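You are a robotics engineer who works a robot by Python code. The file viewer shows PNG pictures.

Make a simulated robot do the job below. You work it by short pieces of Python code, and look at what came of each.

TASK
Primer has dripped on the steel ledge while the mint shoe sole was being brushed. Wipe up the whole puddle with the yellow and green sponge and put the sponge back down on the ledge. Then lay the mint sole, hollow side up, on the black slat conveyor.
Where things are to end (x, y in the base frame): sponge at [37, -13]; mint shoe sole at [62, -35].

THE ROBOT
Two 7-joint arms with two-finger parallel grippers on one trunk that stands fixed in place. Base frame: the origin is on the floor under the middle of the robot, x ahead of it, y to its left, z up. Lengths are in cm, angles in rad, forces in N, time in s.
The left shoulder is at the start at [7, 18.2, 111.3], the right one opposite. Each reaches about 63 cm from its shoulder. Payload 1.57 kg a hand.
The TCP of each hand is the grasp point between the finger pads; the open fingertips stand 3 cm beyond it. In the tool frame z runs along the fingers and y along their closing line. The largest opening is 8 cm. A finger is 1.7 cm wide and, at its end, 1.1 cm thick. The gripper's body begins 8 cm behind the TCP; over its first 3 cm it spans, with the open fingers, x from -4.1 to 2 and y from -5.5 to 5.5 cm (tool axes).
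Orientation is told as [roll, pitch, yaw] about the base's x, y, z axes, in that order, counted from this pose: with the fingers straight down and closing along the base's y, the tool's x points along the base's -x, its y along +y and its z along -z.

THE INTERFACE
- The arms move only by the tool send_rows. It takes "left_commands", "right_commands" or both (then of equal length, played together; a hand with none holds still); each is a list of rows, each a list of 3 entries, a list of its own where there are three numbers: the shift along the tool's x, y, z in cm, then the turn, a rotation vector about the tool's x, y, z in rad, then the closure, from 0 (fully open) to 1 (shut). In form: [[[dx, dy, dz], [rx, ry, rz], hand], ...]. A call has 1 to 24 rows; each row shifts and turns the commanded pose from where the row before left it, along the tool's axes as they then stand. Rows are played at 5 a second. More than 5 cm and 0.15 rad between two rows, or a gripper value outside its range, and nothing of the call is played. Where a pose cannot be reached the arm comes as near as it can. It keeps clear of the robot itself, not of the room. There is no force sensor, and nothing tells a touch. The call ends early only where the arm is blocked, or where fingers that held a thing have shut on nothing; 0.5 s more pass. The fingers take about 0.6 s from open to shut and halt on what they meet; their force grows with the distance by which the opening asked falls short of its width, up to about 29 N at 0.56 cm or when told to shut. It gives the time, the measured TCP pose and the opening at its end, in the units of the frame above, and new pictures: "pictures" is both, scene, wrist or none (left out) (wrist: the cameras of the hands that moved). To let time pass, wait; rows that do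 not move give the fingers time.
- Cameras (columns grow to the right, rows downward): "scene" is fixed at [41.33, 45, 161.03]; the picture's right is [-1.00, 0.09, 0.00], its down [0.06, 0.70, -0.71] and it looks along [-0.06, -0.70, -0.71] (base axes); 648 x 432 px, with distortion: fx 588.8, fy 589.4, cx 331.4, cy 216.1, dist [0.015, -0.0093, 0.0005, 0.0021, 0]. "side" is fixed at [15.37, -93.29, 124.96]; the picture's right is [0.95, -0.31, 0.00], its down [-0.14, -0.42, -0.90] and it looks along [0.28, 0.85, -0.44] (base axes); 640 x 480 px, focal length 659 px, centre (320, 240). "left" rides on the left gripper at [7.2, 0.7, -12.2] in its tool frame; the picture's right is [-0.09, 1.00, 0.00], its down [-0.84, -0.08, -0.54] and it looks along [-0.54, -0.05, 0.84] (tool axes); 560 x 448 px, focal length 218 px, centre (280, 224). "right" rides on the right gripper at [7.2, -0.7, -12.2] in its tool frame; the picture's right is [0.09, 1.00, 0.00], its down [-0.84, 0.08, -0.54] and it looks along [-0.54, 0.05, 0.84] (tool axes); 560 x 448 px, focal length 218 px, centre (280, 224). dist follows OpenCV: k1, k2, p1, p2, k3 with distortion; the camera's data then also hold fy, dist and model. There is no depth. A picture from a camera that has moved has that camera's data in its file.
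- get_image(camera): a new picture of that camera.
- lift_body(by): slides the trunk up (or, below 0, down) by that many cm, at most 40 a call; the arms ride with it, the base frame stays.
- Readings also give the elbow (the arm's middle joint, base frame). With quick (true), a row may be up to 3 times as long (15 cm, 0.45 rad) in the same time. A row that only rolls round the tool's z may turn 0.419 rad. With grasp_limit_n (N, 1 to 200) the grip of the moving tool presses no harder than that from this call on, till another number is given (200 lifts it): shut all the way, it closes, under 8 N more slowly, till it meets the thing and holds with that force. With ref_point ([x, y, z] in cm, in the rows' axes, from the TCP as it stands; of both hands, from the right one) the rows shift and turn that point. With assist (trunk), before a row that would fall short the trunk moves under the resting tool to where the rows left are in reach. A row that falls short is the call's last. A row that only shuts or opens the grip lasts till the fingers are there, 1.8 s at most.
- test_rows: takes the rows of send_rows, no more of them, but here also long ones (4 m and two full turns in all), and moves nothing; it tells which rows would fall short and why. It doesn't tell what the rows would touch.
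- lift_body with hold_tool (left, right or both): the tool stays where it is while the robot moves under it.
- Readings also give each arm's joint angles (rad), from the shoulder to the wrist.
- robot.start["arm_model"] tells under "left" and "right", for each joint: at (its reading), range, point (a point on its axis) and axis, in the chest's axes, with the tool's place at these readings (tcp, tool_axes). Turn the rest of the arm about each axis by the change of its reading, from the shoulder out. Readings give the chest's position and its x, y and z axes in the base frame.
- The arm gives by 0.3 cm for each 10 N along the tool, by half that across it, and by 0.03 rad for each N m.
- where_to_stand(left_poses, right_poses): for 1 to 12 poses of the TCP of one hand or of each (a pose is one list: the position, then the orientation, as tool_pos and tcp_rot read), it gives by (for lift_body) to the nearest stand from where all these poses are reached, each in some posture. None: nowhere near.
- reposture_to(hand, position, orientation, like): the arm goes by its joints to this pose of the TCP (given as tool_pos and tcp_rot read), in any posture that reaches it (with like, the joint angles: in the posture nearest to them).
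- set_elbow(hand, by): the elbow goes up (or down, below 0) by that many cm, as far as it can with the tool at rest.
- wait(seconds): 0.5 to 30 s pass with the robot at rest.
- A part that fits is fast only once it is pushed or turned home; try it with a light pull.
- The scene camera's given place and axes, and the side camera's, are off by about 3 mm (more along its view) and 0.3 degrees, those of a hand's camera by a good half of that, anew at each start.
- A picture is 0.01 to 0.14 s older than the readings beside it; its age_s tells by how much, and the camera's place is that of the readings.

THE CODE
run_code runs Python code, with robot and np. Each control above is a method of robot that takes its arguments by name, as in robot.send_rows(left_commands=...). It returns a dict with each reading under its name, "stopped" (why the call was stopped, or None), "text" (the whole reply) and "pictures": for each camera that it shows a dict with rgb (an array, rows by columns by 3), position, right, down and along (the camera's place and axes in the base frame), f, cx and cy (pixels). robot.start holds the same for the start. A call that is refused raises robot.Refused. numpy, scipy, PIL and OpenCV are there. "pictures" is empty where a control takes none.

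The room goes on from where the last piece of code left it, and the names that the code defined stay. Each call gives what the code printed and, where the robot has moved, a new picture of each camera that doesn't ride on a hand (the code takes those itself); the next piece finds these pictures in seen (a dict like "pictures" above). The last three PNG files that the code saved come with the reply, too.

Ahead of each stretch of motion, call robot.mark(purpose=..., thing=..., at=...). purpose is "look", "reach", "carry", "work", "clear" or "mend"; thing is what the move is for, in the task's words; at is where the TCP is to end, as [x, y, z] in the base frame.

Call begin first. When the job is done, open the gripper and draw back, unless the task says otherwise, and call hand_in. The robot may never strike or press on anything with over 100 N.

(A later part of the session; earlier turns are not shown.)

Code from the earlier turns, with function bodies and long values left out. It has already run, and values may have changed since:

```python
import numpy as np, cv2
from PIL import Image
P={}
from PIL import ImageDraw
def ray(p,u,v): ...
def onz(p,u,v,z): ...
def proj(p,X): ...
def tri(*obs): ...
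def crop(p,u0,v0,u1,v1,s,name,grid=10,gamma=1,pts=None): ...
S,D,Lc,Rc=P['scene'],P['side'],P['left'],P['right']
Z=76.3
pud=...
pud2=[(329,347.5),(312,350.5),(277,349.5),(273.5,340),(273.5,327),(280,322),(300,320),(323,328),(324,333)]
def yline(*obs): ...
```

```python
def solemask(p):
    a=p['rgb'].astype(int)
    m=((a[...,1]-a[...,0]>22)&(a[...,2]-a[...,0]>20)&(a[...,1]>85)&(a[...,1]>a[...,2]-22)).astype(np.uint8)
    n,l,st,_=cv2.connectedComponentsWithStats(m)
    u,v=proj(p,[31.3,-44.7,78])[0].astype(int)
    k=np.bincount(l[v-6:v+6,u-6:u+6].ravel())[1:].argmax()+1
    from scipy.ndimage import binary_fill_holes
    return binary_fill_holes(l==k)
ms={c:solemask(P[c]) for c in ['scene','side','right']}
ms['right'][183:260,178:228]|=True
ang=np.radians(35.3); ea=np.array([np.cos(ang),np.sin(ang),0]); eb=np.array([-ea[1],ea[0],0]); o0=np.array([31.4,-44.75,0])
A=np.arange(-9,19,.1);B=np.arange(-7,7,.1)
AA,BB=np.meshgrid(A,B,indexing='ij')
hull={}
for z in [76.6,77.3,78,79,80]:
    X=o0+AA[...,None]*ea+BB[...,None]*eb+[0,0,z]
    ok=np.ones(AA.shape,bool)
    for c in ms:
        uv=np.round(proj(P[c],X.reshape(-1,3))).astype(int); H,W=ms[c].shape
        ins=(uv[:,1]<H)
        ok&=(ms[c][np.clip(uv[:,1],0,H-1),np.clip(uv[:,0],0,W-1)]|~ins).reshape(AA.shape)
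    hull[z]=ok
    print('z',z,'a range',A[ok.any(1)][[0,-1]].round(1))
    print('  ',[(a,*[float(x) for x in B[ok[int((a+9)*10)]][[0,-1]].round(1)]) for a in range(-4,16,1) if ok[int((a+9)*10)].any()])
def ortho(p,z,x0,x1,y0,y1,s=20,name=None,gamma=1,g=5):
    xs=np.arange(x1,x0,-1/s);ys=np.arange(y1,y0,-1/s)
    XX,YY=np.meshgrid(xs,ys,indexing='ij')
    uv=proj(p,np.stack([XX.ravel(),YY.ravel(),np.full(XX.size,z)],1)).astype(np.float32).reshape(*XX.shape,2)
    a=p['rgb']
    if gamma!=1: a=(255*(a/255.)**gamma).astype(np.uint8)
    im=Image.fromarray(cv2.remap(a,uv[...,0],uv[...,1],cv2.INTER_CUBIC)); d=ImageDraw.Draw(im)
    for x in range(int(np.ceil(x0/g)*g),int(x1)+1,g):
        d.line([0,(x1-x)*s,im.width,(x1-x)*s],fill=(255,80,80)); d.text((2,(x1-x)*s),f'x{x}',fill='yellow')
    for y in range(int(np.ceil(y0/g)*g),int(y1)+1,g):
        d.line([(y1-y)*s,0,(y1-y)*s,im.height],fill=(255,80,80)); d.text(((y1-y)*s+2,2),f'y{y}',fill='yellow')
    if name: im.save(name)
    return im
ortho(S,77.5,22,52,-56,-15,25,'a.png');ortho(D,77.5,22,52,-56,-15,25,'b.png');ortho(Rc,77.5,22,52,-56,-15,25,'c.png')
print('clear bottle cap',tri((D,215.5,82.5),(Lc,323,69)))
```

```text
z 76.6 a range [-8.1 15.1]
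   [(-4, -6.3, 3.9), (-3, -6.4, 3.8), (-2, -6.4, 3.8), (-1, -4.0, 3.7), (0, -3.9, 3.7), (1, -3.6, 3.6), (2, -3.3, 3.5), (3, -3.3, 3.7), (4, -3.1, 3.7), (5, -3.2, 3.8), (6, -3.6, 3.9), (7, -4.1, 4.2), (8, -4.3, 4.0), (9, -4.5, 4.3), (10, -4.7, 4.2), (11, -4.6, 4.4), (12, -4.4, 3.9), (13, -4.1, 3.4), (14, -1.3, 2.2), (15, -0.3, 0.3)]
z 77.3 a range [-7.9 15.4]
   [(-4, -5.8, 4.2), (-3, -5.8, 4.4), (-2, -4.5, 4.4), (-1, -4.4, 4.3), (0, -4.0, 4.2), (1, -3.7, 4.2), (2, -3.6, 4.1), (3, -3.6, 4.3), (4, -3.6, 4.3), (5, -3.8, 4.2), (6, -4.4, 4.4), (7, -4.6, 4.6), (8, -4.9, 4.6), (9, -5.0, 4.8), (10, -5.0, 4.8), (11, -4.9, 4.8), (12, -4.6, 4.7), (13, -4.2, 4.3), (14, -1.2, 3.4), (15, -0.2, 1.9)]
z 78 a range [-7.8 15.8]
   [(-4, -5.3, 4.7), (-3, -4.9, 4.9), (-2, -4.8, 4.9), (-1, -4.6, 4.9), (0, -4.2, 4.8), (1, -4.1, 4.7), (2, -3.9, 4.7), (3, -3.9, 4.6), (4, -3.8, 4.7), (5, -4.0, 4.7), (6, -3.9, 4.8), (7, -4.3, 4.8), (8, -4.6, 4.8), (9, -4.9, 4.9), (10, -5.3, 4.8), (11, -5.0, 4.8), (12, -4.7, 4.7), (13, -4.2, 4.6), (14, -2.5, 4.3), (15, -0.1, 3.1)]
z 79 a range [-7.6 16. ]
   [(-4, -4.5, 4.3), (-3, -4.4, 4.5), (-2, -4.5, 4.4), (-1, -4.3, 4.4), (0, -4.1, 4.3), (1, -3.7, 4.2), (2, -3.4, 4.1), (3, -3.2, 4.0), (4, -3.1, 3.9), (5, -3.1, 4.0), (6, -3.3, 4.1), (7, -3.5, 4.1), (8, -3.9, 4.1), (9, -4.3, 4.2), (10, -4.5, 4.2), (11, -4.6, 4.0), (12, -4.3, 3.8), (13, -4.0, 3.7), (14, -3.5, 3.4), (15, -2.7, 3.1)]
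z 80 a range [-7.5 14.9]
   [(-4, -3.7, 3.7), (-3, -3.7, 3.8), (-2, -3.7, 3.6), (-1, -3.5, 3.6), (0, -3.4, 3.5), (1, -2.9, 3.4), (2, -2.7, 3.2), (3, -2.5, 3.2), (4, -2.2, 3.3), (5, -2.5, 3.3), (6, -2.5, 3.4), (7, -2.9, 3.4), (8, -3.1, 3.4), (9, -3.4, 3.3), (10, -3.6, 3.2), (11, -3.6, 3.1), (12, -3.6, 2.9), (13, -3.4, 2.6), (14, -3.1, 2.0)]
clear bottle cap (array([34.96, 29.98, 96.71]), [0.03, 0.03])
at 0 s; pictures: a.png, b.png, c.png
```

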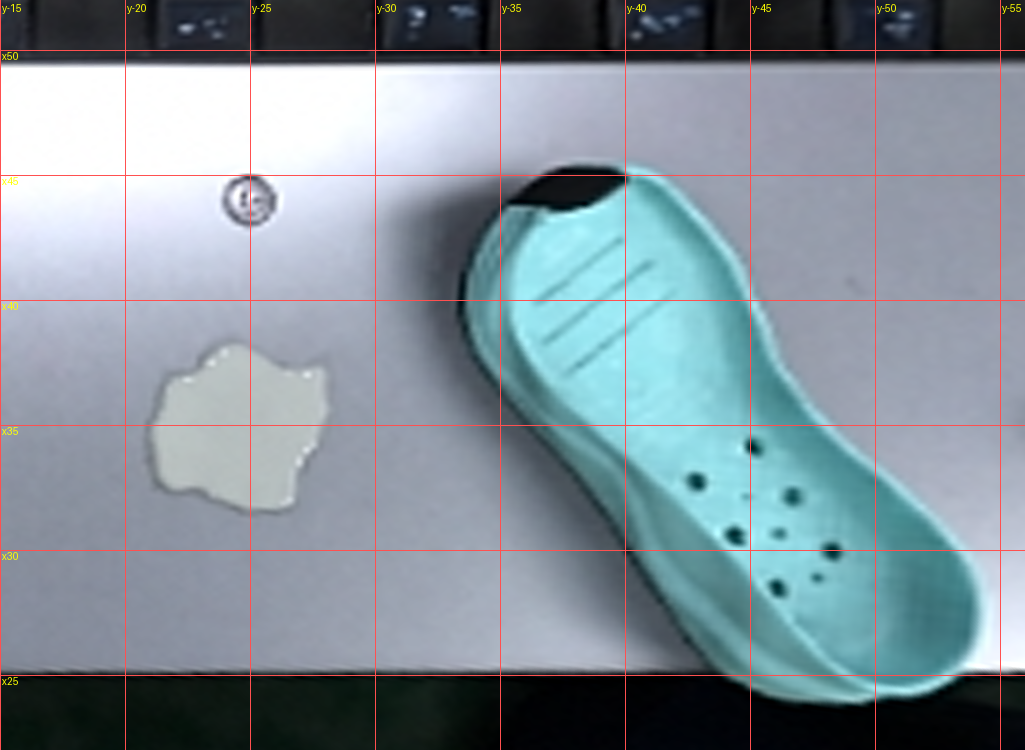

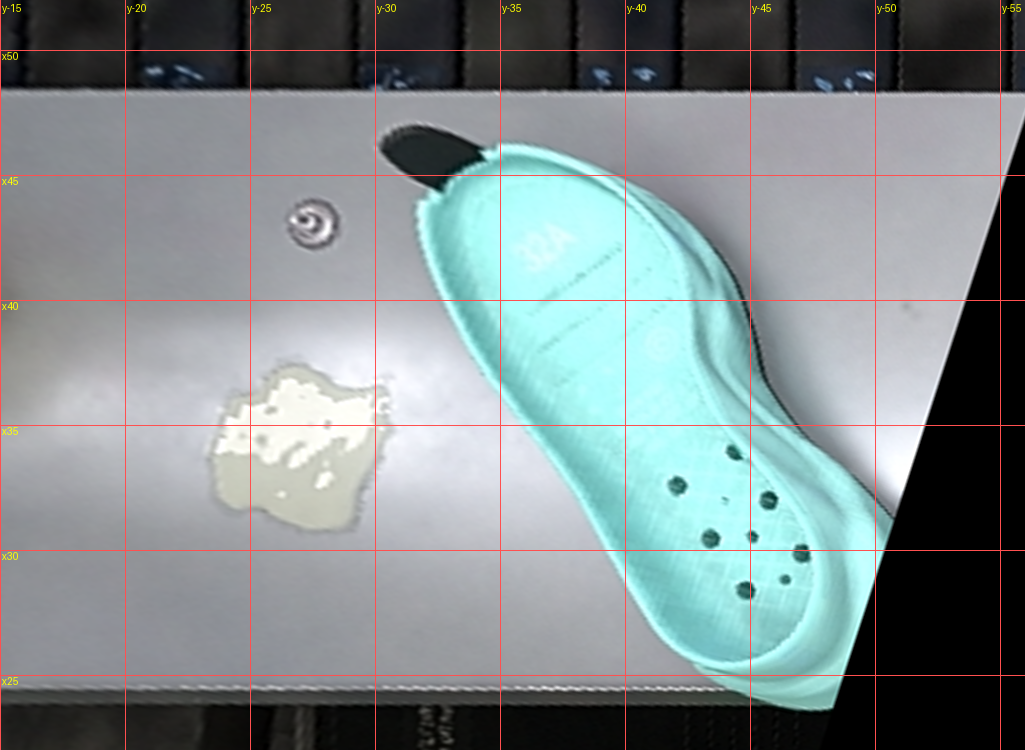

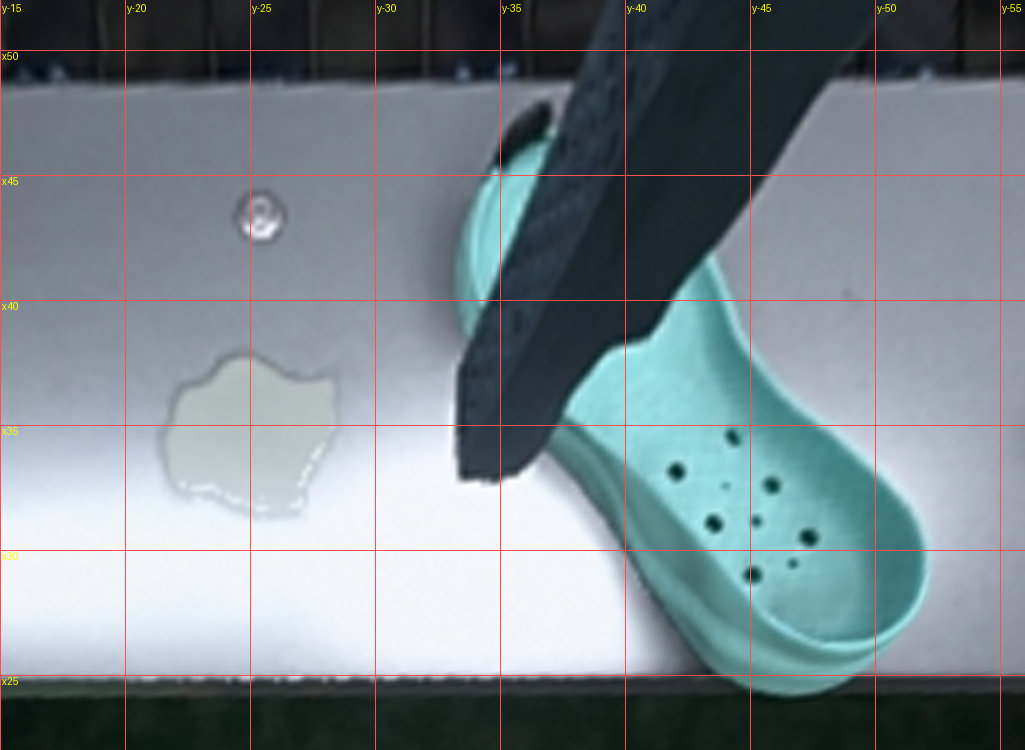

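```python
from scipy.spatial.transform import Rotation as Ro, Slerp
R0=np.diag([-1.,1,-1])
def Rm(rpy): return Ro.from_euler('xyz',rpy).as_matrix()@R0
def rpy(R): return Ro.from_matrix(R@R0).as_euler('xyz')
print(Rm([0,-.7,0])[:,2])
for tilt in [30,35,40,45,50,55]:
  for yaw in [-17,0,15]:
    t=np.radians(tilt);y=np.radians(yaw)
    Rg=Rm([0,-t,ang]);Rp=Rm([0,-t,y])
    tipg=o0+4.2*ea+.25*eb+[0,0,77.6]
    tipp=np.array([62,-35,75.2])
    pg=tipg-3*Rg[:,2];pp=tipp-3*Rp[:,2]
    r=robot.where_to_stand(right_poses=[[*pg,0,-t,ang],[*pp,0,-t,y],[*(pp+[0,0,6]),0,-t,y]])
    print(tilt,yaw,pp.round(1),r['text'][:200])
```

```text
[ 0.64421769  0.         -0.76484219]
30 -17 [ 60.6 -34.6  77.8] by: None
30 0 [ 60.5 -35.   77.8] by: None
30 15 [ 60.6 -35.4  77.8] by: None
35 -17 [ 60.4 -34.5  77.7] by: None
35 0 [ 60.3 -35.   77.7] by: None
35 15 [ 60.3 -35.4  77.7] by: None
40 -17 [ 60.2 -34.4  77.5] by: None
40 0 [ 60.1 -35.   77.5] by: None
40 15 [ 60.1 -35.5  77.5] by: None
45 -17 [ 60.  -34.4  77.3] by: None
45 0 [ 59.9 -35.   77.3] by: None
45 15 [ 60.  -35.5  77.3] by: None
50 -17 [ 59.8 -34.3  77.1] by: -20.0
50 0 [ 59.7 -35.   77.1] by: None
50 15 [ 59.8 -35.6  77.1] by: None
55 -17 [ 59.6 -34.3  76.9] by: -20.0
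55 0 [ 59.5 -35.   76.9] by: -20.0
55 15 [ 59.6 -35.6  76.9] by: None
at 0 s; pictures: scene, side
```

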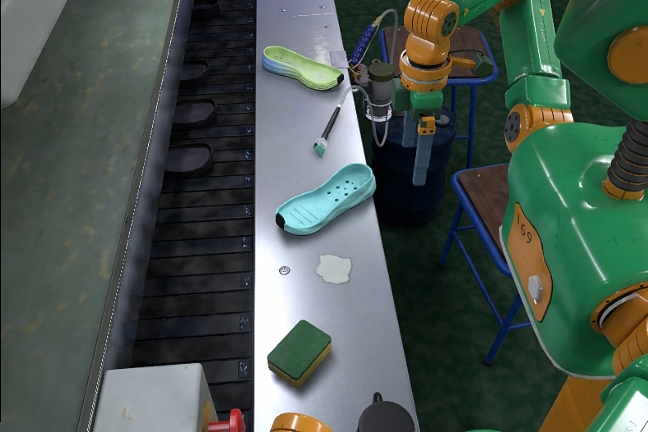

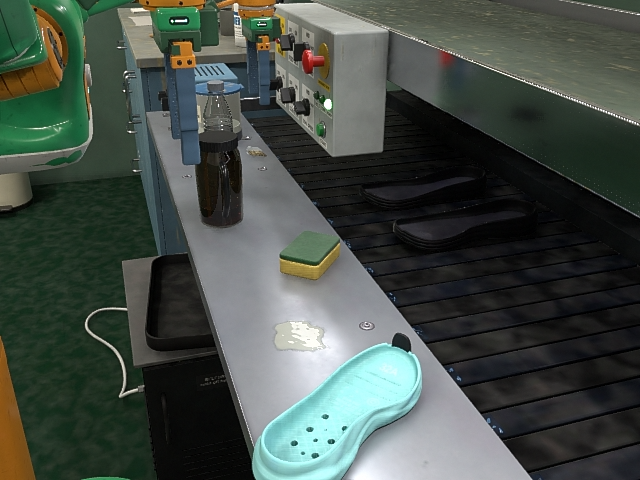

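```python
def Rt(tilt,yaw): # camera on the far/top side, fingers leaning toward heading yaw (deg)
    return Rm([0,np.radians(tilt),np.radians(yaw-180)])
print(Rt(50,0).round(2))
for tilt in [42,46,50,55,60]:
  for yaw in [-30,-20,0]:
    Rg=Rt(tilt,35.3);Rp=Rt(tilt,yaw)
    tipg=o0+4.2*ea+.25*eb+[0,0,77.6]
    tipp=np.array([62,-35,75.2])
    pg=tipg-3*Rg[:,2];pp=tipp-3*Rp[:,2]
    r=robot.where_to_stand(right_poses=[[*pg,*rpy(Rg)],[*pp,*rpy(Rp)],[*(pp+[0,0,6]),*rpy(Rp)]])
    w=pp-21*Rp[:,2]
    print(tilt,yaw,pp.round(1),r['text'][:200],[round(np.linalg.norm(w-[7.1,-18.2,111.4-d]),1) for d in (8,10,12,15)])
pts=[np.array([22.81,-23.68,104.8])+[x,0,z] for x in (-10,-7.2,-4,-2,0,2,4.1,6,8) for z in (-3,0,8,11,15)]
crop(S,370,0,520,200,5,'a.png',pts=pts)
crop(D,110,0,260,180,5,'b.png',pts=pts)
print('chest knob',tri((S,534,288),(D,88,75)))
```

```text
[[ 0.64  0.    0.77]
 [ 0.   -1.    0.  ]
 [ 0.77  0.   -0.64]]
42 -30 [ 60.3 -34.   77.4] by: None [np.float64(43.2), np.float64(42.7), np.float64(42.4), np.float64(42.1)]
42 -20 [ 60.1 -34.3  77.4] by: None [np.float64(42.7), np.float64(42.2), np.float64(41.9), np.float64(41.5)]
42 0 [ 60.  -35.   77.4] by: None [np.float64(43.6), np.float64(43.1), np.float64(42.8), np.float64(42.5)]
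46 -30 [ 60.1 -33.9  77.3] by: None [np.float64(42.4), np.float64(41.9), np.float64(41.5), np.float64(41.0)]
46 -20 [ 60.  -34.3  77.3] by: None [np.float64(41.8), np.float64(41.3), np.float64(40.9), np.float64(40.4)]
46 0 [ 59.8 -35.   77.3] by: None [np.float64(42.8), np.float64(42.3), np.float64(41.9), np.float64(41.5)]
50 -30 [ 60.  -33.9  77.1] by: None [np.float64(41.7), np.float64(41.1), np.float64(40.7), np.float64(40.1)]
50 -20 [ 59.8 -34.2  77.1] by: -20.0 [np.float64(41.1), np.float64(40.5), np.float64(40.0), np.float64(39.5)]
50 0 [ 59.7 -35.   77.1] by: None [np.float64(42.2), np.float64(41.6), np.float64(41.1), np.float64(40.6)]
55 -30 [ 59.9 -33.8  76.9] by: -20.0 [np.float64(41.1), np.float64(40.5), np.float64(39.9), np.float64(39.2)]
55 -20 [ 59.7 -34.2  76.9] by: -20.0 [np.float64(40.5), np.float64(39.8), np.float64(39.2), np.float64(38.5)]
55 0 [ 59.5 -35.   76.9] by: -20.0 [np.float64(41.6), np.float64(41.0), np.float64(40.4), np.float64(39.7)]
60 -30 [ 59.8 -33.7  76.7] by: -20.0 [np.float64(40.8), np.float64(40.1), np.float64(39.4), np.float64(38.6)]
60 -20 [ 59.6 -34.1  76.7] by: -20.0 [np.float64(40.1), np.float64(39.3), np.float64(38.6), np.float64(37.8)]
60 0 [ 59.4 -35.   76.7] by: -20.0 [np.float64(41.3), np.float64(40.6), np.float64(39.9), np.float64(39.1)]
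chest knob (array([ 13.37,   3.42, 105.03]), [0.07, 0.07])
at 0 s; pictures: scene, side, a.png, b.png
```

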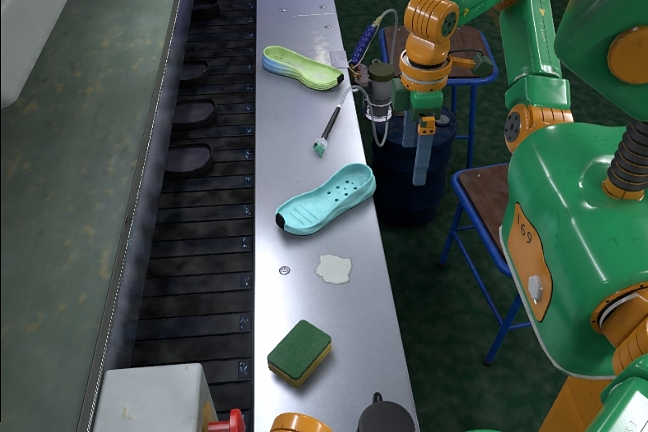

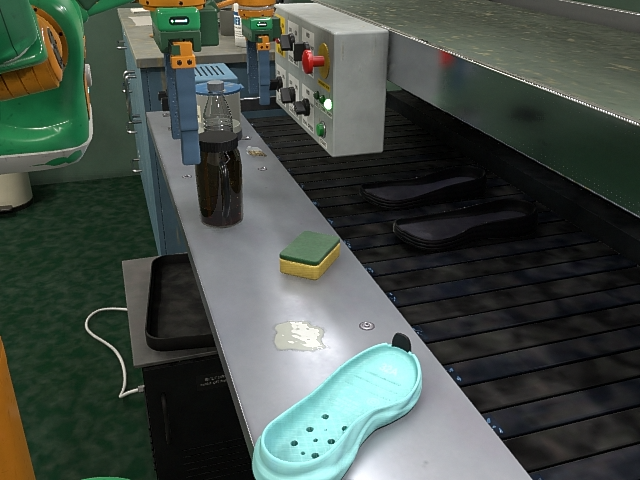

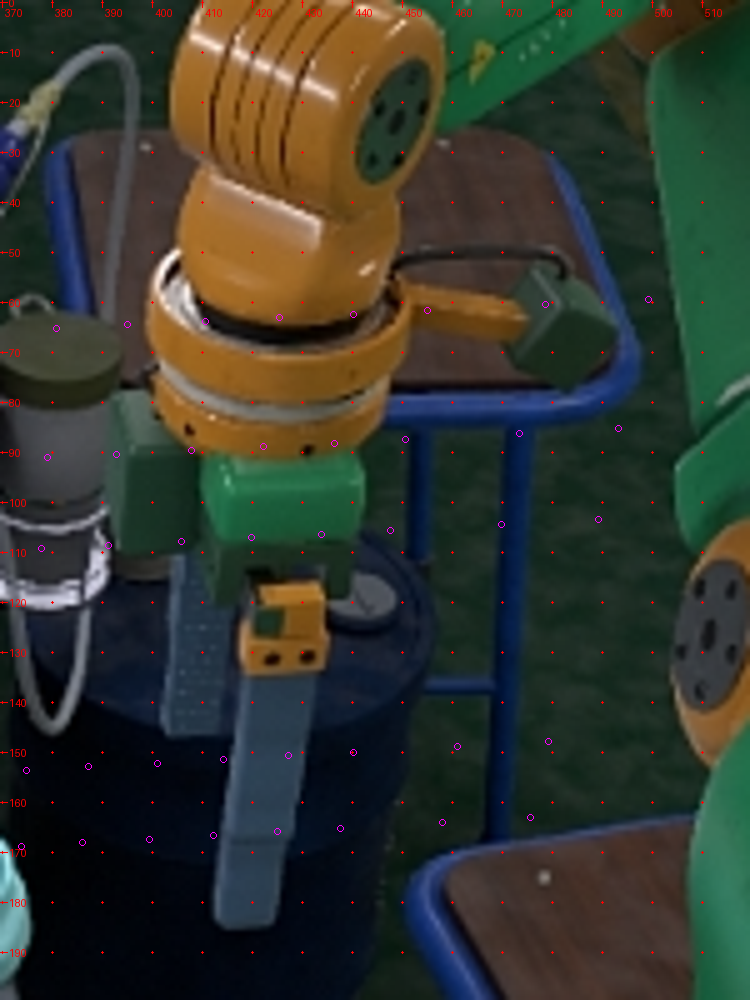

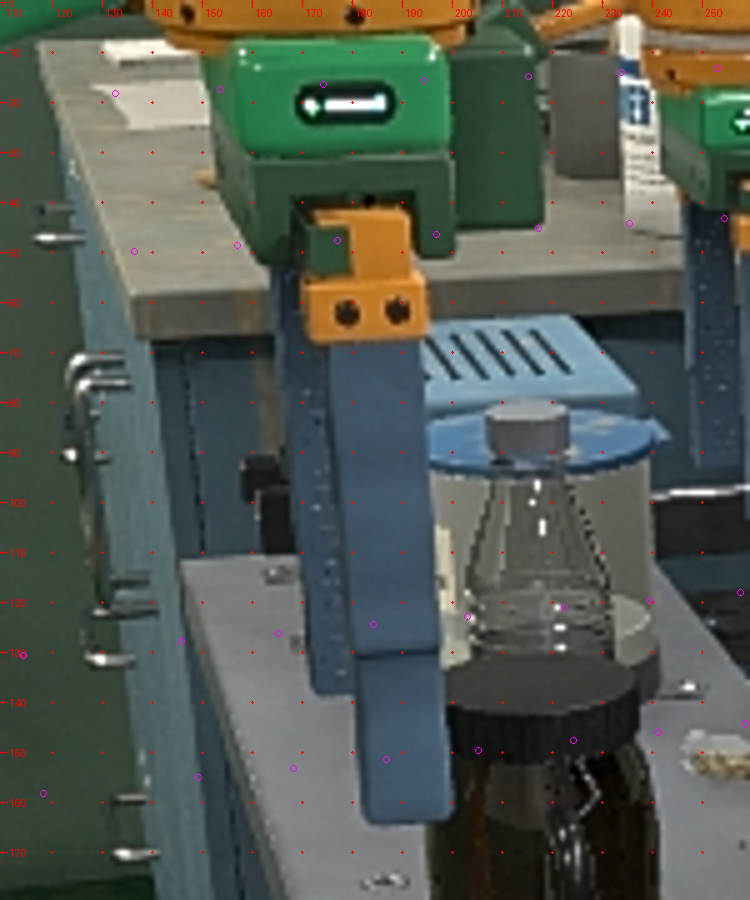

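```python
last=robot.start
cmd={'right':[np.array(last['right_tool_pos']),Rm(last['right_tcp_rot'])],'left':[np.array(last['left_tool_pos']),Rm(last['left_tcp_rot'])]}
def torows(poses,start):
    p,R=start;rows=[]
    for q,Q,g in poses:
        rows.append([(R.T@(np.array(q)-p)).tolist(),Ro.from_matrix(R.T@Q).as_rotvec().tolist(),float(g)]);p,R=np.array(q,float),Q
    return rows
for up in [8,10,12,13,14,15,17,20]:
    r=robot.test_rows(left_commands=[[[0,0,-up],[0,0,0],0]])
    print(up,round(np.linalg.norm(cmd['left'][0]+[0,0,21+up]-[7.1,18.2,111.4]),1),r['text'])
spc=np.array([41.94,-7.06,0]);
path=[([36,-14,92],Rt(0,80),0),(spc+[0,0,86],Rt(0,48.4),0),(spc+[0,0,80.3],Rt(0,48.4),0),([35,-19,81],Rt(0,10),0),([35,-28,80],Rt(0,10),0),([37,-13,80.3],Rt(0,10),0),([35,-20,90],Rt(0,10),0),(tipg-8*Rt(55,35.3)[:,2]+[0,0,3],Rt(55,35.3),0),(tipg-3*Rt(55,35.3)[:,2],Rt(55,35.3),0)]
print(robot.test_rows(right_commands=torows(path,cmd['right']))['text'])
# same path as seen from a trunk 11 cm lower
path2=[(np.array(q)+[0,0,11],Q,g) for q,Q,g in path+[(tipg-3*Rt(55,35.3)[:,2]+[0,0,5],Rt(55,35.3),0),([59.7,-34.2,82],Rt(55,-22),0),([59.7,-34.2,76.9],Rt(55,-22),0)]]
r=robot.test_rows(right_commands=torows(path2,cmd['right']));print(r)
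```

```text
8 39.3 every row is in reach
10 40.1 every row is in reach
12 41.0 every row is in reach
13 41.4 left hand would fall short: row 1 (row 1: the arm would meet the robot's body; short by 1.8 cm and 0.0 rad; another posture of the arm reaches the last pose; with assist the robot looks for a place from which the rows are in reach)
14 41.9 left hand would fall short: row 1 (row 1: the arm would meet the robot's body; short by 2.3 cm and 0.0 rad; another posture of the arm reaches the last pose; with assist the robot looks for a place from which the rows are in reach)
15 42.4 left hand would fall short: row 1 (row 1: the arm would meet the robot's body; short by 3.3 cm and 0.0 rad; another posture of the arm reaches the last pose; with assist the robot looks for a place from which the rows are in reach)
17 43.4 left hand would fall short: row 1 (row 1: the arm would meet the robot's body; short by 5.3 cm and 0.0 rad; the last pose is in reach with the trunk moved by 10.0 cm; with assist the robot looks for a place from which the rows are in reach)
20 45.1 left hand would fall short: row 1 (row 1: the arm would meet the robot's body; short by 8.3 cm and 0.0 rad; the last pose is in reach with the trunk moved by 15.0 cm; with assist the robot looks for a place from which the rows are in reach)
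right hand would fall short: row 2, 3, 4, 6, 7 (row 2: joint 1, 2 at its end (1 is at the shoulder); short by 9.3 cm and 0.471 rad; another posture of the arm reaches the last pose; with assist the robot looks for a place from which the rows are in reach)
{'stopped': None, 'text': 'right hand would fall short: row 2, 3, 4 (row 2: joint 1, 2 at its end (1 is at the shoulder); short by 8.1 cm and 0.419 rad; another posture of the arm reaches the last pose; with assist the robot looks for a place from which the rows are in reach)', 'right hand would fall short': 'row 2, 3, 4 (row 2: joint 1, 2 at its end (1 is at the shoulder); short by 8.1 cm and 0.419 rad; another posture of the arm reaches the last pose; with assist the robot looks for a place from which the rows are in reach)', 'pictures': {}}
at 0 s; pictures: scene, side
```

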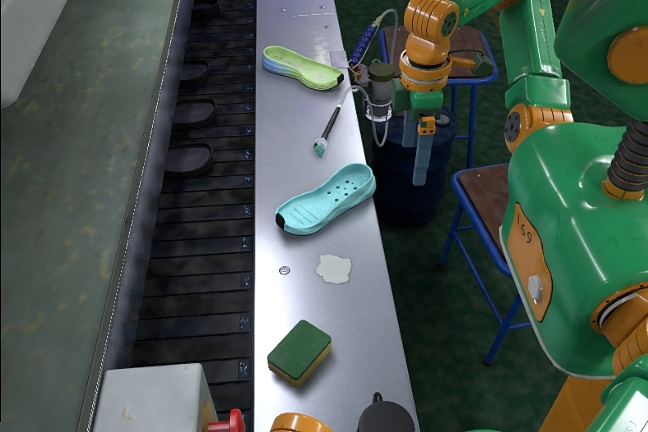

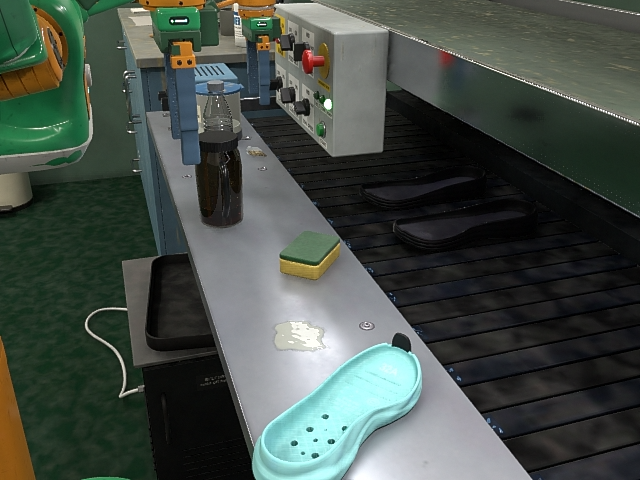

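```python
from scipy.optimize import least_squares
AM=robot.start['arm_model'];CH=np.array(robot.start['chest position']);CA=np.array(robot.start['chest axes']).T
def fk(q,hand='right',dz=0):
    m=AM[hand];R=np.eye(3);t=np.zeros(3);pts=[]
    for i in range(7):
        p=np.array(m['point'][i]);a=np.array(m['axis'][i]);a=a/np.linalg.norm(a)
        pts.append(R@p+t)
        Ri=Ro.from_rotvec(a*(q[i]-m['at'][i])).as_matrix()
        t=t+R@(p-Ri@p);R=R@Ri
    W=lambda x:CA@x+CH+[0,0,dz]
    return W(R@np.array(m['tcp'])+t),CA@R@np.array(m['tool_axes']).T,np.array([W(x) for x in pts])
rng=np.array(AM['right']['range'])
def ik(p,R,q0,dz=0,ez=None,hand='right'):
    def f(q):
        a,b,c=fk(q,hand,dz)
        return np.r_[a-p,20*Ro.from_matrix(b.T@R).as_rotvec(),.05*(q-q0),0 if ez is None else .3*(c[3,2]-ez)]
    s=least_squares(f,np.clip(q0,rng[:,0]+.03,rng[:,1]-.03),bounds=(rng[:,0]+.02,rng[:,1]-.02))
    return s.x,np.linalg.norm(s.fun[:6])
qs=np.array(robot.start['right_joint angles']);print(fk(qs)[0])
for dz in [0,-11]:
  for de in [-6,0,5,9]:
    q,e=ik(spc+[0,0,89],Rt(0,48.4),np.array([1.6,.8,1.5,1.2,0,1.5,0]),dz,111.4+dz+de)
    if e>.1: q,e=ik(spc+[0,0,89],Rt(0,48.4),np.array([1.6,.8,-1.5,1.2,-1.5,1.5,0]),dz,111.4+dz+de)
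    print(dz,de,q.round(2),round(e,2),fk(q,dz=dz)[2][3].round(1))
    print('   ',[ (fk(qs+(q-qs)*s,dz=dz)[0].round(0).tolist(),round(np.degrees(np.arccos(-fk(qs+(q-qs)*s)[1][2,2])))) for s in (.2,.4,.6,.8)])
```

```text
[ 22.68402206 -23.74066972 104.82977874]
0 -6 [ 1.24  0.22 -1.07  1.26 -2.02  1.85  0.05] 0.0 [ 28.  -21.1 105.4]
    [([28.0, -27.0, 103.0], 16), ([33.0, -27.0, 98.0], 25), ([37.0, -21.0, 93.0], 27), ([40.0, -14.0, 89.0], 19)]
0 0 [ 1.58  0.29 -1.65  1.26 -1.54  1.5   0.12] 0.0 [ 28.7 -22.3 111.4]
    [([27.0, -25.0, 103.0], 22), ([32.0, -23.0, 98.0], 35), ([36.0, -16.0, 94.0], 37), ([38.0, -9.0, 90.0], 26)]
0 5 [ 1.86  0.2  -2.14  1.26 -1.12  1.2   0.05] 0.0 [ 28.3 -20.7 116.4]
    [([27.0, -23.0, 103.0], 28), ([32.0, -18.0, 99.0], 46), ([34.0, -10.0, 95.0], 49), ([36.0, -4.0, 91.0], 32)]
0 9 [ 2.05  0.02 -2.55  1.27 -0.66  0.98 -0.15] 0.06 [ 27.4 -17.3 119.8]
    [([27.0, -21.0, 103.0], 36), ([31.0, -13.0, 101.0], 59), ([31.0, -4.0, 97.0], 61), ([32.0, -0.0, 90.0], 40)]
-11 -6 [ 1.56  0.22 -1.09  1.21 -1.77  1.99  0.09] 0.78 [ 28.9 -21.  101.2]
    [([27.0, -26.0, 93.0], 18), ([32.0, -26.0, 90.0], 30), ([37.0, -20.0, 88.0], 32), ([40.0, -13.0, 87.0], 22)]
-11 0 [ 1.6   0.2  -1.12  1.15 -1.74  1.99  0.08] 0.18 [ 28.9 -20.6 101.9]
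    [([28.0, -26.0, 93.0], 19), ([32.0, -25.0, 90.0], 31), ([37.0, -20.0, 88.0], 33), ([40.0, -13.0, 87.0], 23)]
-11 5 [ 1.8   0.24 -1.49  1.14 -1.43  1.79  0.07] 0.0 [ 28.3 -21.3 105.4]
    [([27.0, -25.0, 93.0], 22), ([32.0, -23.0, 91.0], 37), ([36.0, -17.0, 89.0], 39), ([39.0, -10.0, 88.0], 26)]
-11 9 [ 2.03  0.21 -1.93  1.14 -1.06  1.55 -0.01] 0.0 [ 27.  -20.7 109.4]
    [([27.0, -24.0, 93.0], 27), ([32.0, -20.0, 91.0], 45), ([35.0, -12.0, 90.0], 47), ([37.0, -7.0, 88.0], 31)]
at 0 s; pictures: none, as the robot has not moved
```

```python
pre=spc+[0,0,87.5];Rs=Rt(0,48.4)
q,e=ik(pre,Rs,np.array([1.35,.27,-1.3,1.26,-1.8,1.7,.1]),0,107);print(q.round(2),e)
robot.mark(purpose="reach",thing="yellow and green sponge",at=[41.9,-7.1,80.2])
last=robot.reposture_to(hand="right",position=pre.tolist(),orientation=rpy(Rs).tolist(),like=q.tolist())
print(last['text'])
def snap(c):
    p=robot.get_image(camera=c)['pictures'][c];return p
W=snap('right')
cor=[[41.2,-12.76,79.42],[36.39,-8.45,79.42],[42.69,-1.35,79.42],[47.49,-5.67,79.42]]
crop(W,130,40,430,290,4,'a.png',grid=20,pts=cor)
```

```text
[ 1.34  0.27 -1.32  1.25 -1.84  1.67  0.09] 6.1878732484050165e-06
time: 3.7
left_tool_pos: [42.63, 27.41, 96.58]
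left_tcp_rot: [-0.002, 0.001, 0.002]
left_opening: 8.02
left_joint angles: [1.778, 0.833, -1.62, 1.222, -1.475, 1.714, -2.747]
left_elbow: [22.73, 33.13, 114.78]
right_tool_pos: [41.92, -6.99, 87.45]
right_tcp_rot: [-0.002, 0.001, -2.299]
right_opening: 8.0
right_joint angles: [1.339, 0.284, -1.312, 1.276, -1.841, 1.681, 0.105]
right_elbow: [28.13, -22.04, 106.8]
trunk travel left (down, up): [-75.1, 18.9]
chest position: [0.46, 0.08, 111.39]
chest axes: [[1.0, 0.0, -0.0034], [0.0, 1.0, -0.0009], [0.0034, 0.0009, 1.0]]
at 4 s; pictures: scene, side, a.png
```

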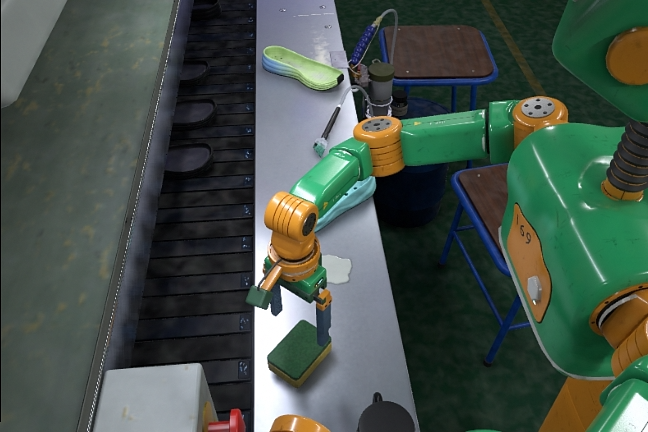

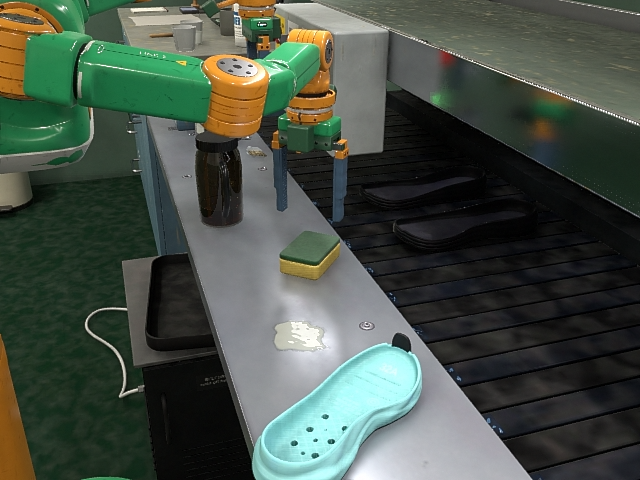

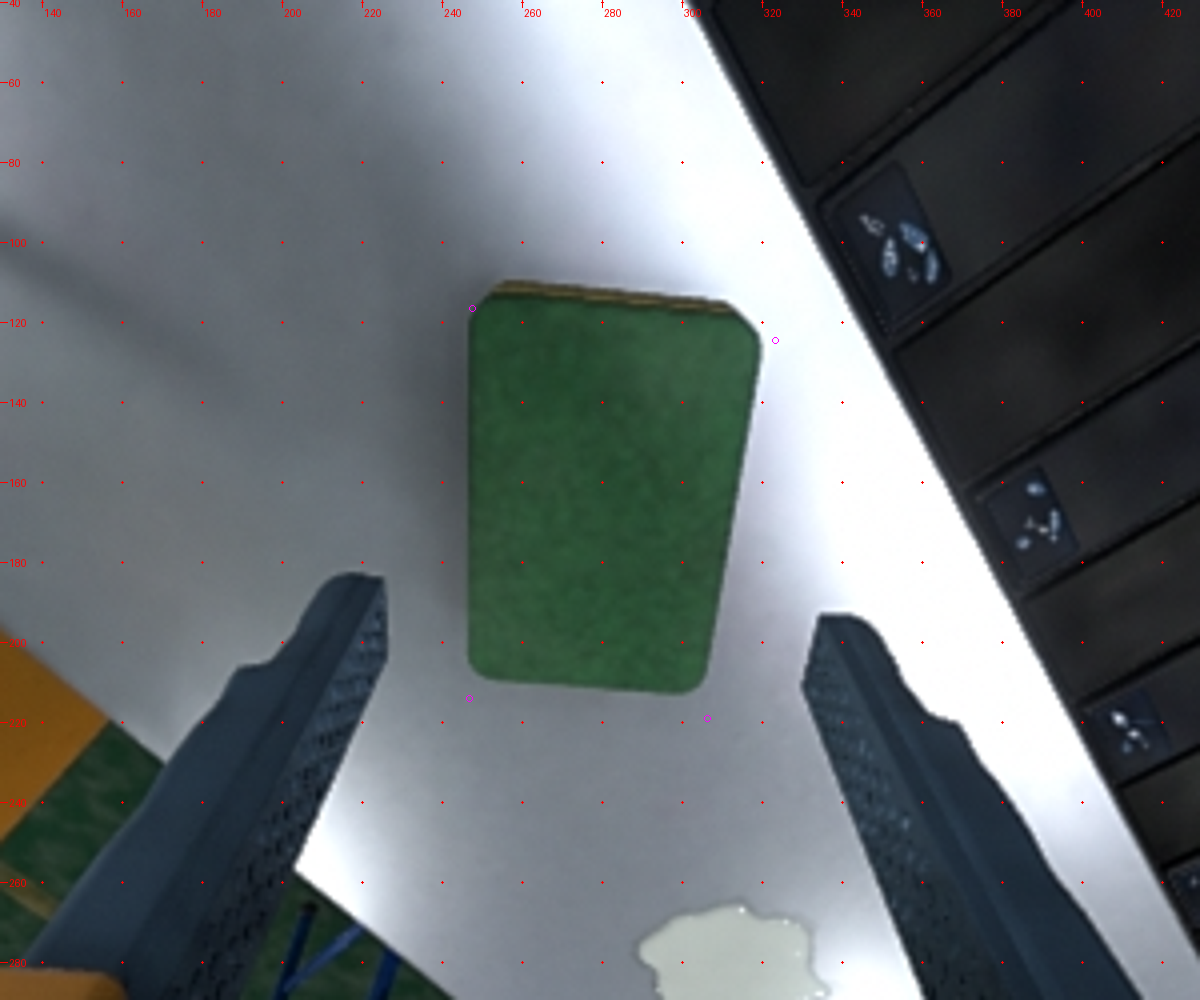

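```python
def pose(r=None,h='right'):
    r=r or last; return [np.array(r[h+'_tool_pos']),Rm(r[h+'_tcp_rot'])]
cmd['right']=pose()
c=np.array([onz(W,*q,79.4) for q in [(246.5,209),(305.5,213.3),(321.5,118.3),(246.5,112.7)]]);print(c.round(2),c.mean(0))
p,R=pose()
tips=[p+R@[x,y,3] for x in (-.85,.85) for y in (-5.1,-4,4,5.1)]
crop(seen['scene'],255,285,345,355,10,'a.png',pts=tips);crop(seen['side'],265,170,355,240,10,'b.png',pts=tips)
W1=W
Image.fromarray(W['rgb']).resize((1120,896),Image.BICUBIC).save('c.png')
path=[(spc+[0,0,80.3],Rt(0,48.4),0),(spc+[0,0,83],Rt(0,48.4),0),([35,-18,81],Rt(0,10),0),([35,-29,80],Rt(0,10),0),([37,-13,80.3],Rt(0,10),0),([37,-13,90],Rt(0,10),0)]
print(robot.test_rows(right_commands=torows(path,cmd['right']))['text'])
```

```text
[[ 36.77  -7.95  79.4 ]
 [ 41.51 -12.11  79.4 ]
 [ 47.62  -5.15  79.4 ]
 [ 42.81  -1.07  79.4 ]] [42.17947255 -6.56794437 79.4       ]
every row is in reach
at 4 s; pictures: scene, side, a.png, b.png, c.png
```

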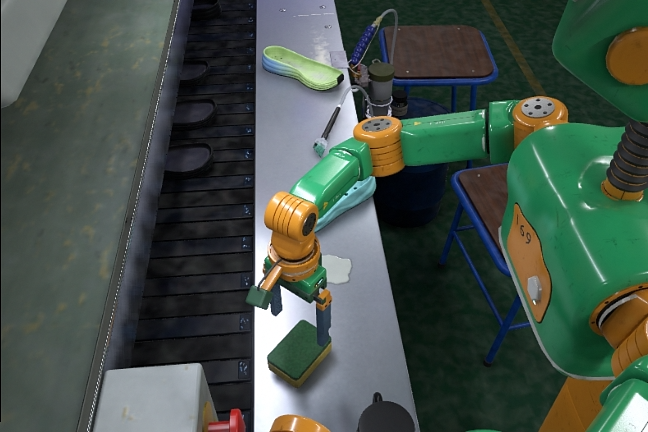

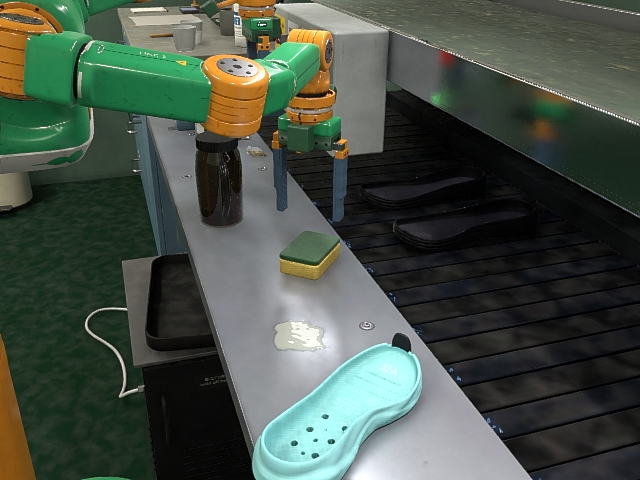

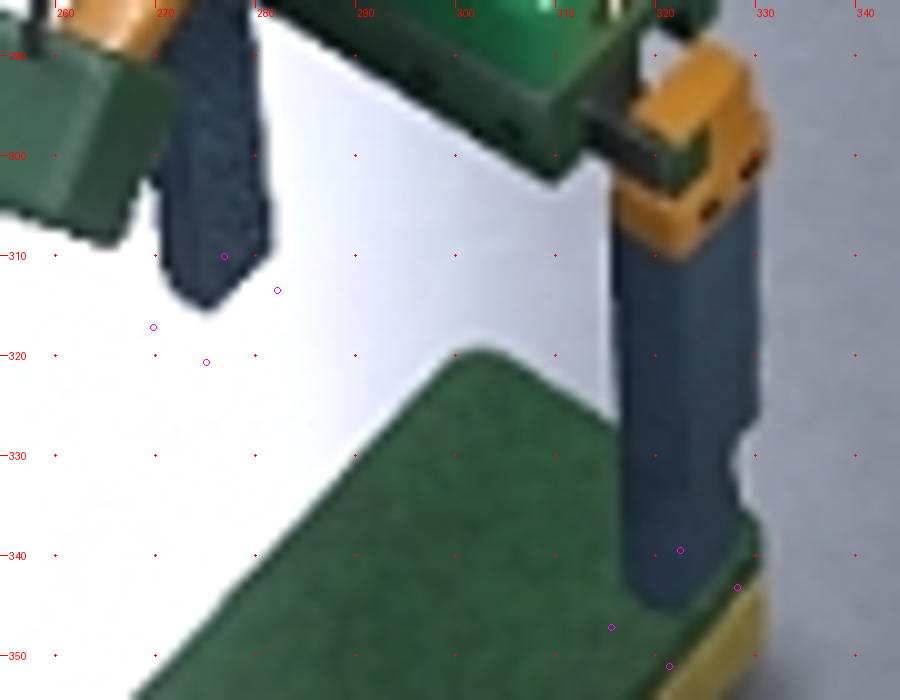

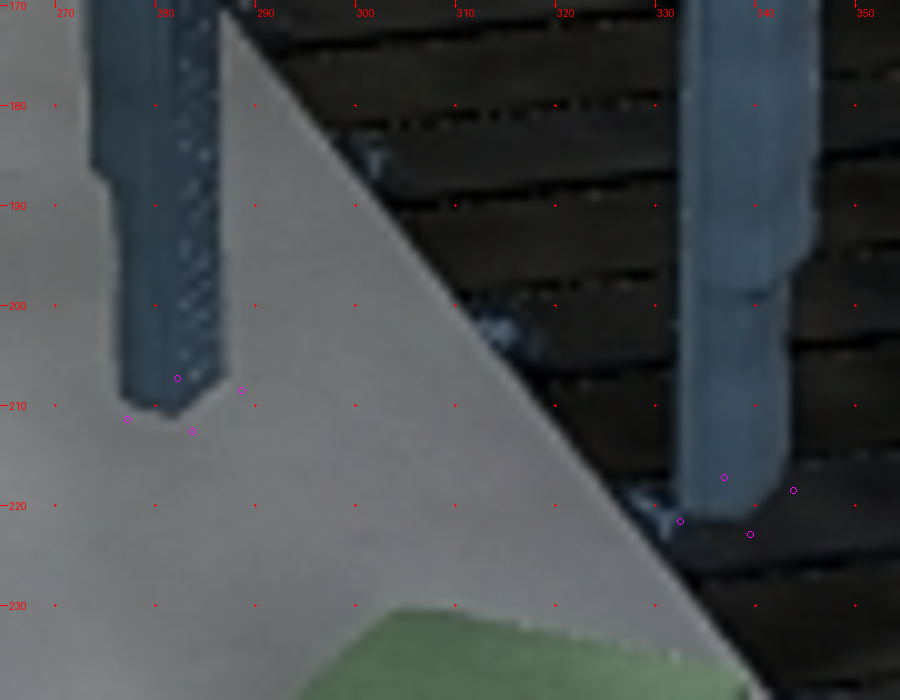

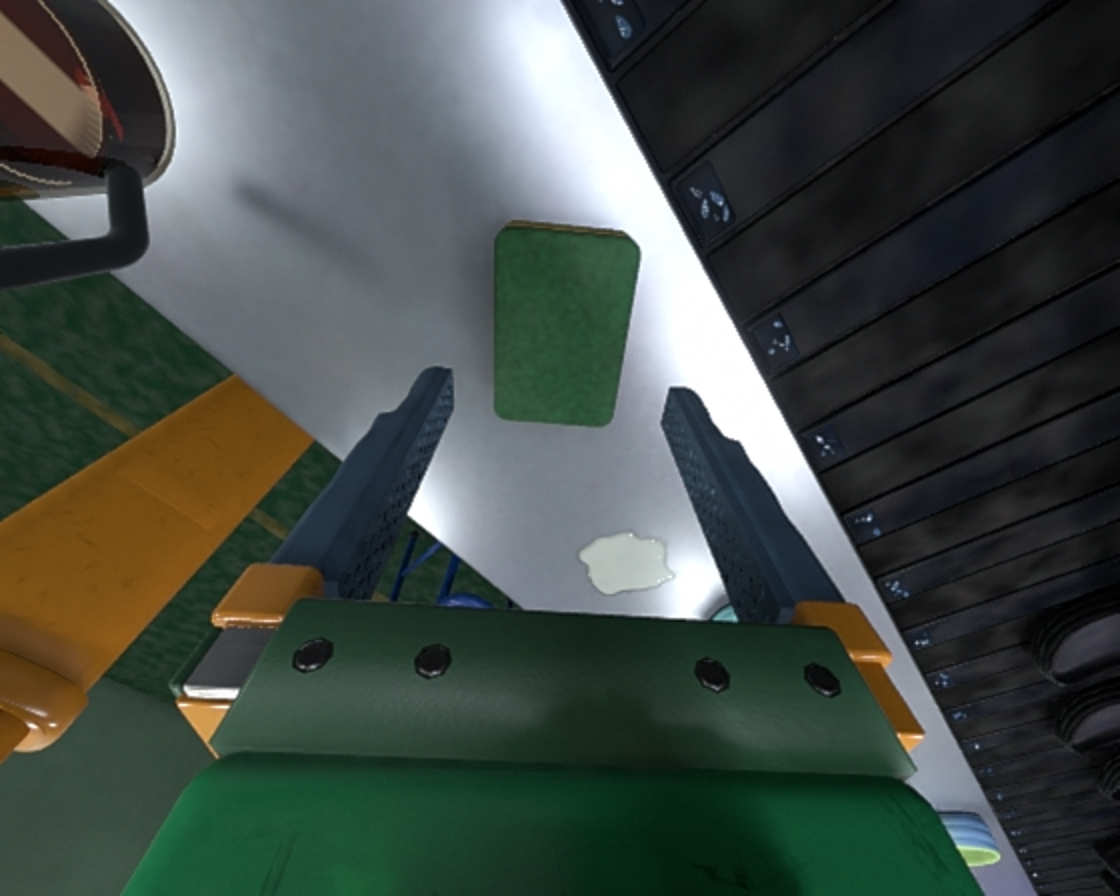

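```python
from scipy.interpolate import PchipInterpolator
def plan(wps,n,g):
    # wps: rows of x,y,z,tilt,yaw ; smooth path with eased ends
    w=np.array(wps,float)
    d=np.r_[0,np.cumsum(np.sqrt((np.diff(w[:,:3],axis=0)**2).sum(1)+(0.45*np.diff(w[:,3:],axis=0)).__pow__(2).sum(1)))]
    f=PchipInterpolator(d/d[-1],w)
    v=np.minimum(1,np.minimum(np.arange(n)+.7,n-np.arange(n)-.3)/2.2);s=np.cumsum(v)/v.sum()
    gs=np.linspace(g[0],g[1],n+1)[1:] if isinstance(g,tuple) else [g]*n
    return [(x[:3],Rt(x[3],x[4]),gg) for x,gg in zip(f(np.clip(s,0,1)),gs)]
def show(r): print('t',r['time'],'stopped',r['stopped'],'pos',r['right_tool_pos'],'rot',r['right_tcp_rot'],'open',r['right_opening'],'q',r['right_joint angles'],'elbow',r['right_elbow'],'chest',r['chest position'],'left',r['left_tool_pos'])
def go(poses,**kw):
    global last
    rows=torows(poses,cmd['right'])
    last=robot.send_rows(right_commands=rows,**kw)
    cmd['right']=[np.array(poses[-1][0],float),poses[-1][1]]
    show(last)
    if last['stopped'] or 'short' in last['text']: print(last['text']); cmd['right']=pose()
    return last
p0=cmd['right'][0];G=[42.15,-6.62,80.0,0,48.6]
robot.mark(purpose="reach",thing="yellow and green sponge",at=G[:3])
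ps=plan([[*p0,0,48.3],[42.15,-6.62,84,0,48.6],G],6,0)
ps+=[(ps[-1][0],ps[-1][1],0),(ps[-1][0],ps[-1][1],1)]
r=go(ps,grasp_limit_n=18,pictures='wrist')
W2=r['pictures']['right'];crop(W2,130,40,430,330,3,'a.png',grid=20)
```

```text
t 7.8 stopped None pos [42.22, -6.71, 80.26] rot [0.003, -0.008, -2.291] open 3.16 q [1.199, 0.215, -1.398, 1.105, -1.939, 1.491, 0.023] elbow [27.58, -20.63, 103.71] chest [0.43, 0.1, 111.39] left [42.61, 27.41, 96.58]
at 8 s; pictures: scene, side, a.png
```

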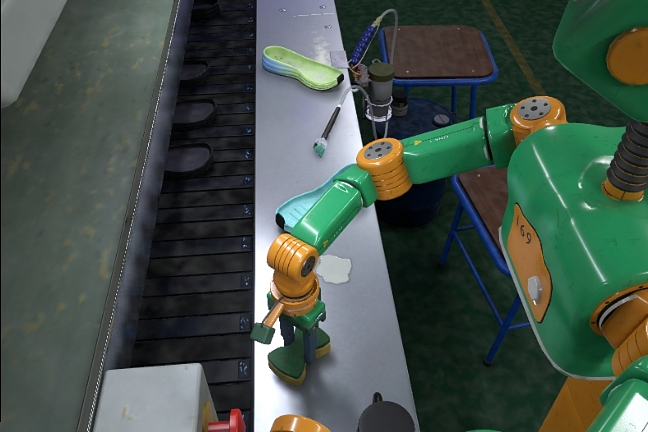

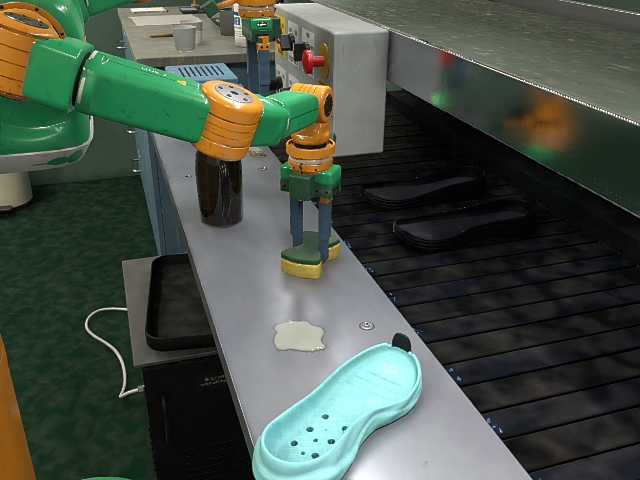

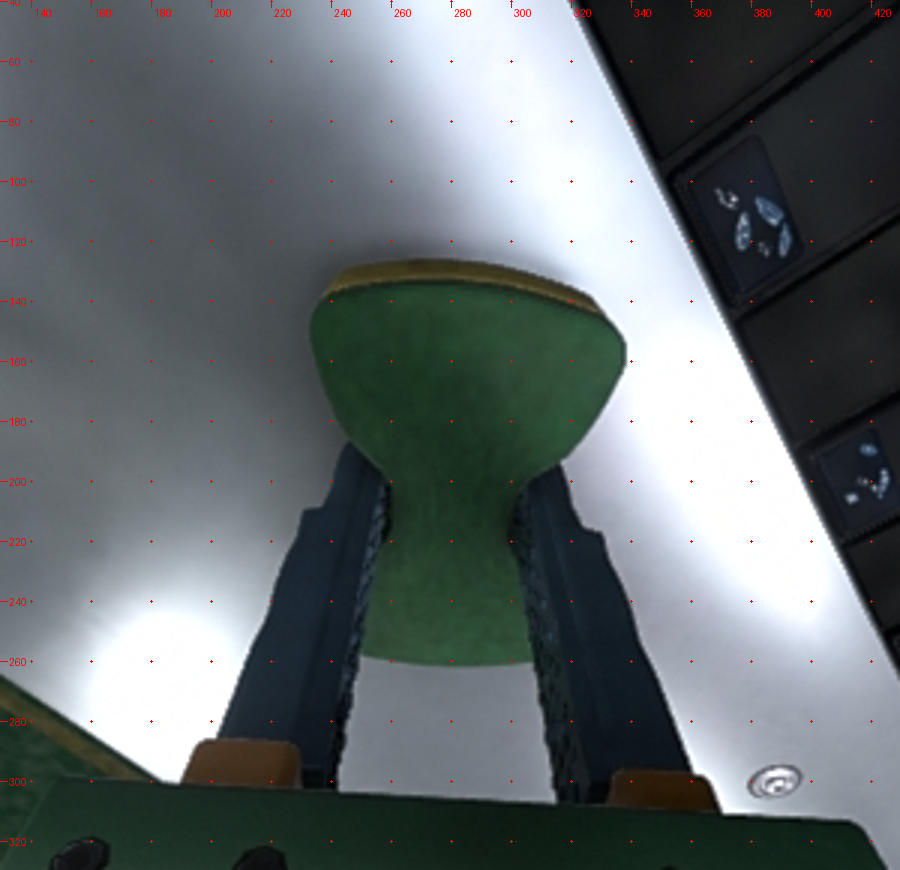

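```python
crop(seen['side'],265,205,355,290,10,'a.png');crop(seen['scene'],255,310,345,395,10,'b.png')
print(tri((W1,351.7,103.7),(W2,377,116)),tri((W1,361.5,106),(W2,391,118.5)))
print('rivet',tri((Rc,263.4,231.5),(W2,388,299.7)))
print(onz(W2,388,299.7,76.0))
```

```text
(array([51.1 , -6.87, 74.17]), [0.05, 0.05]) (array([51.8 , -7.6 , 74.37]), [0.02, 0.02])
rivet (array([ 44.19, -25.4 ,  76.09]), [0.09, 0.09])
[ 44.11305301 -25.42922318  76.        ]
at 8 s; pictures: a.png, b.png
```

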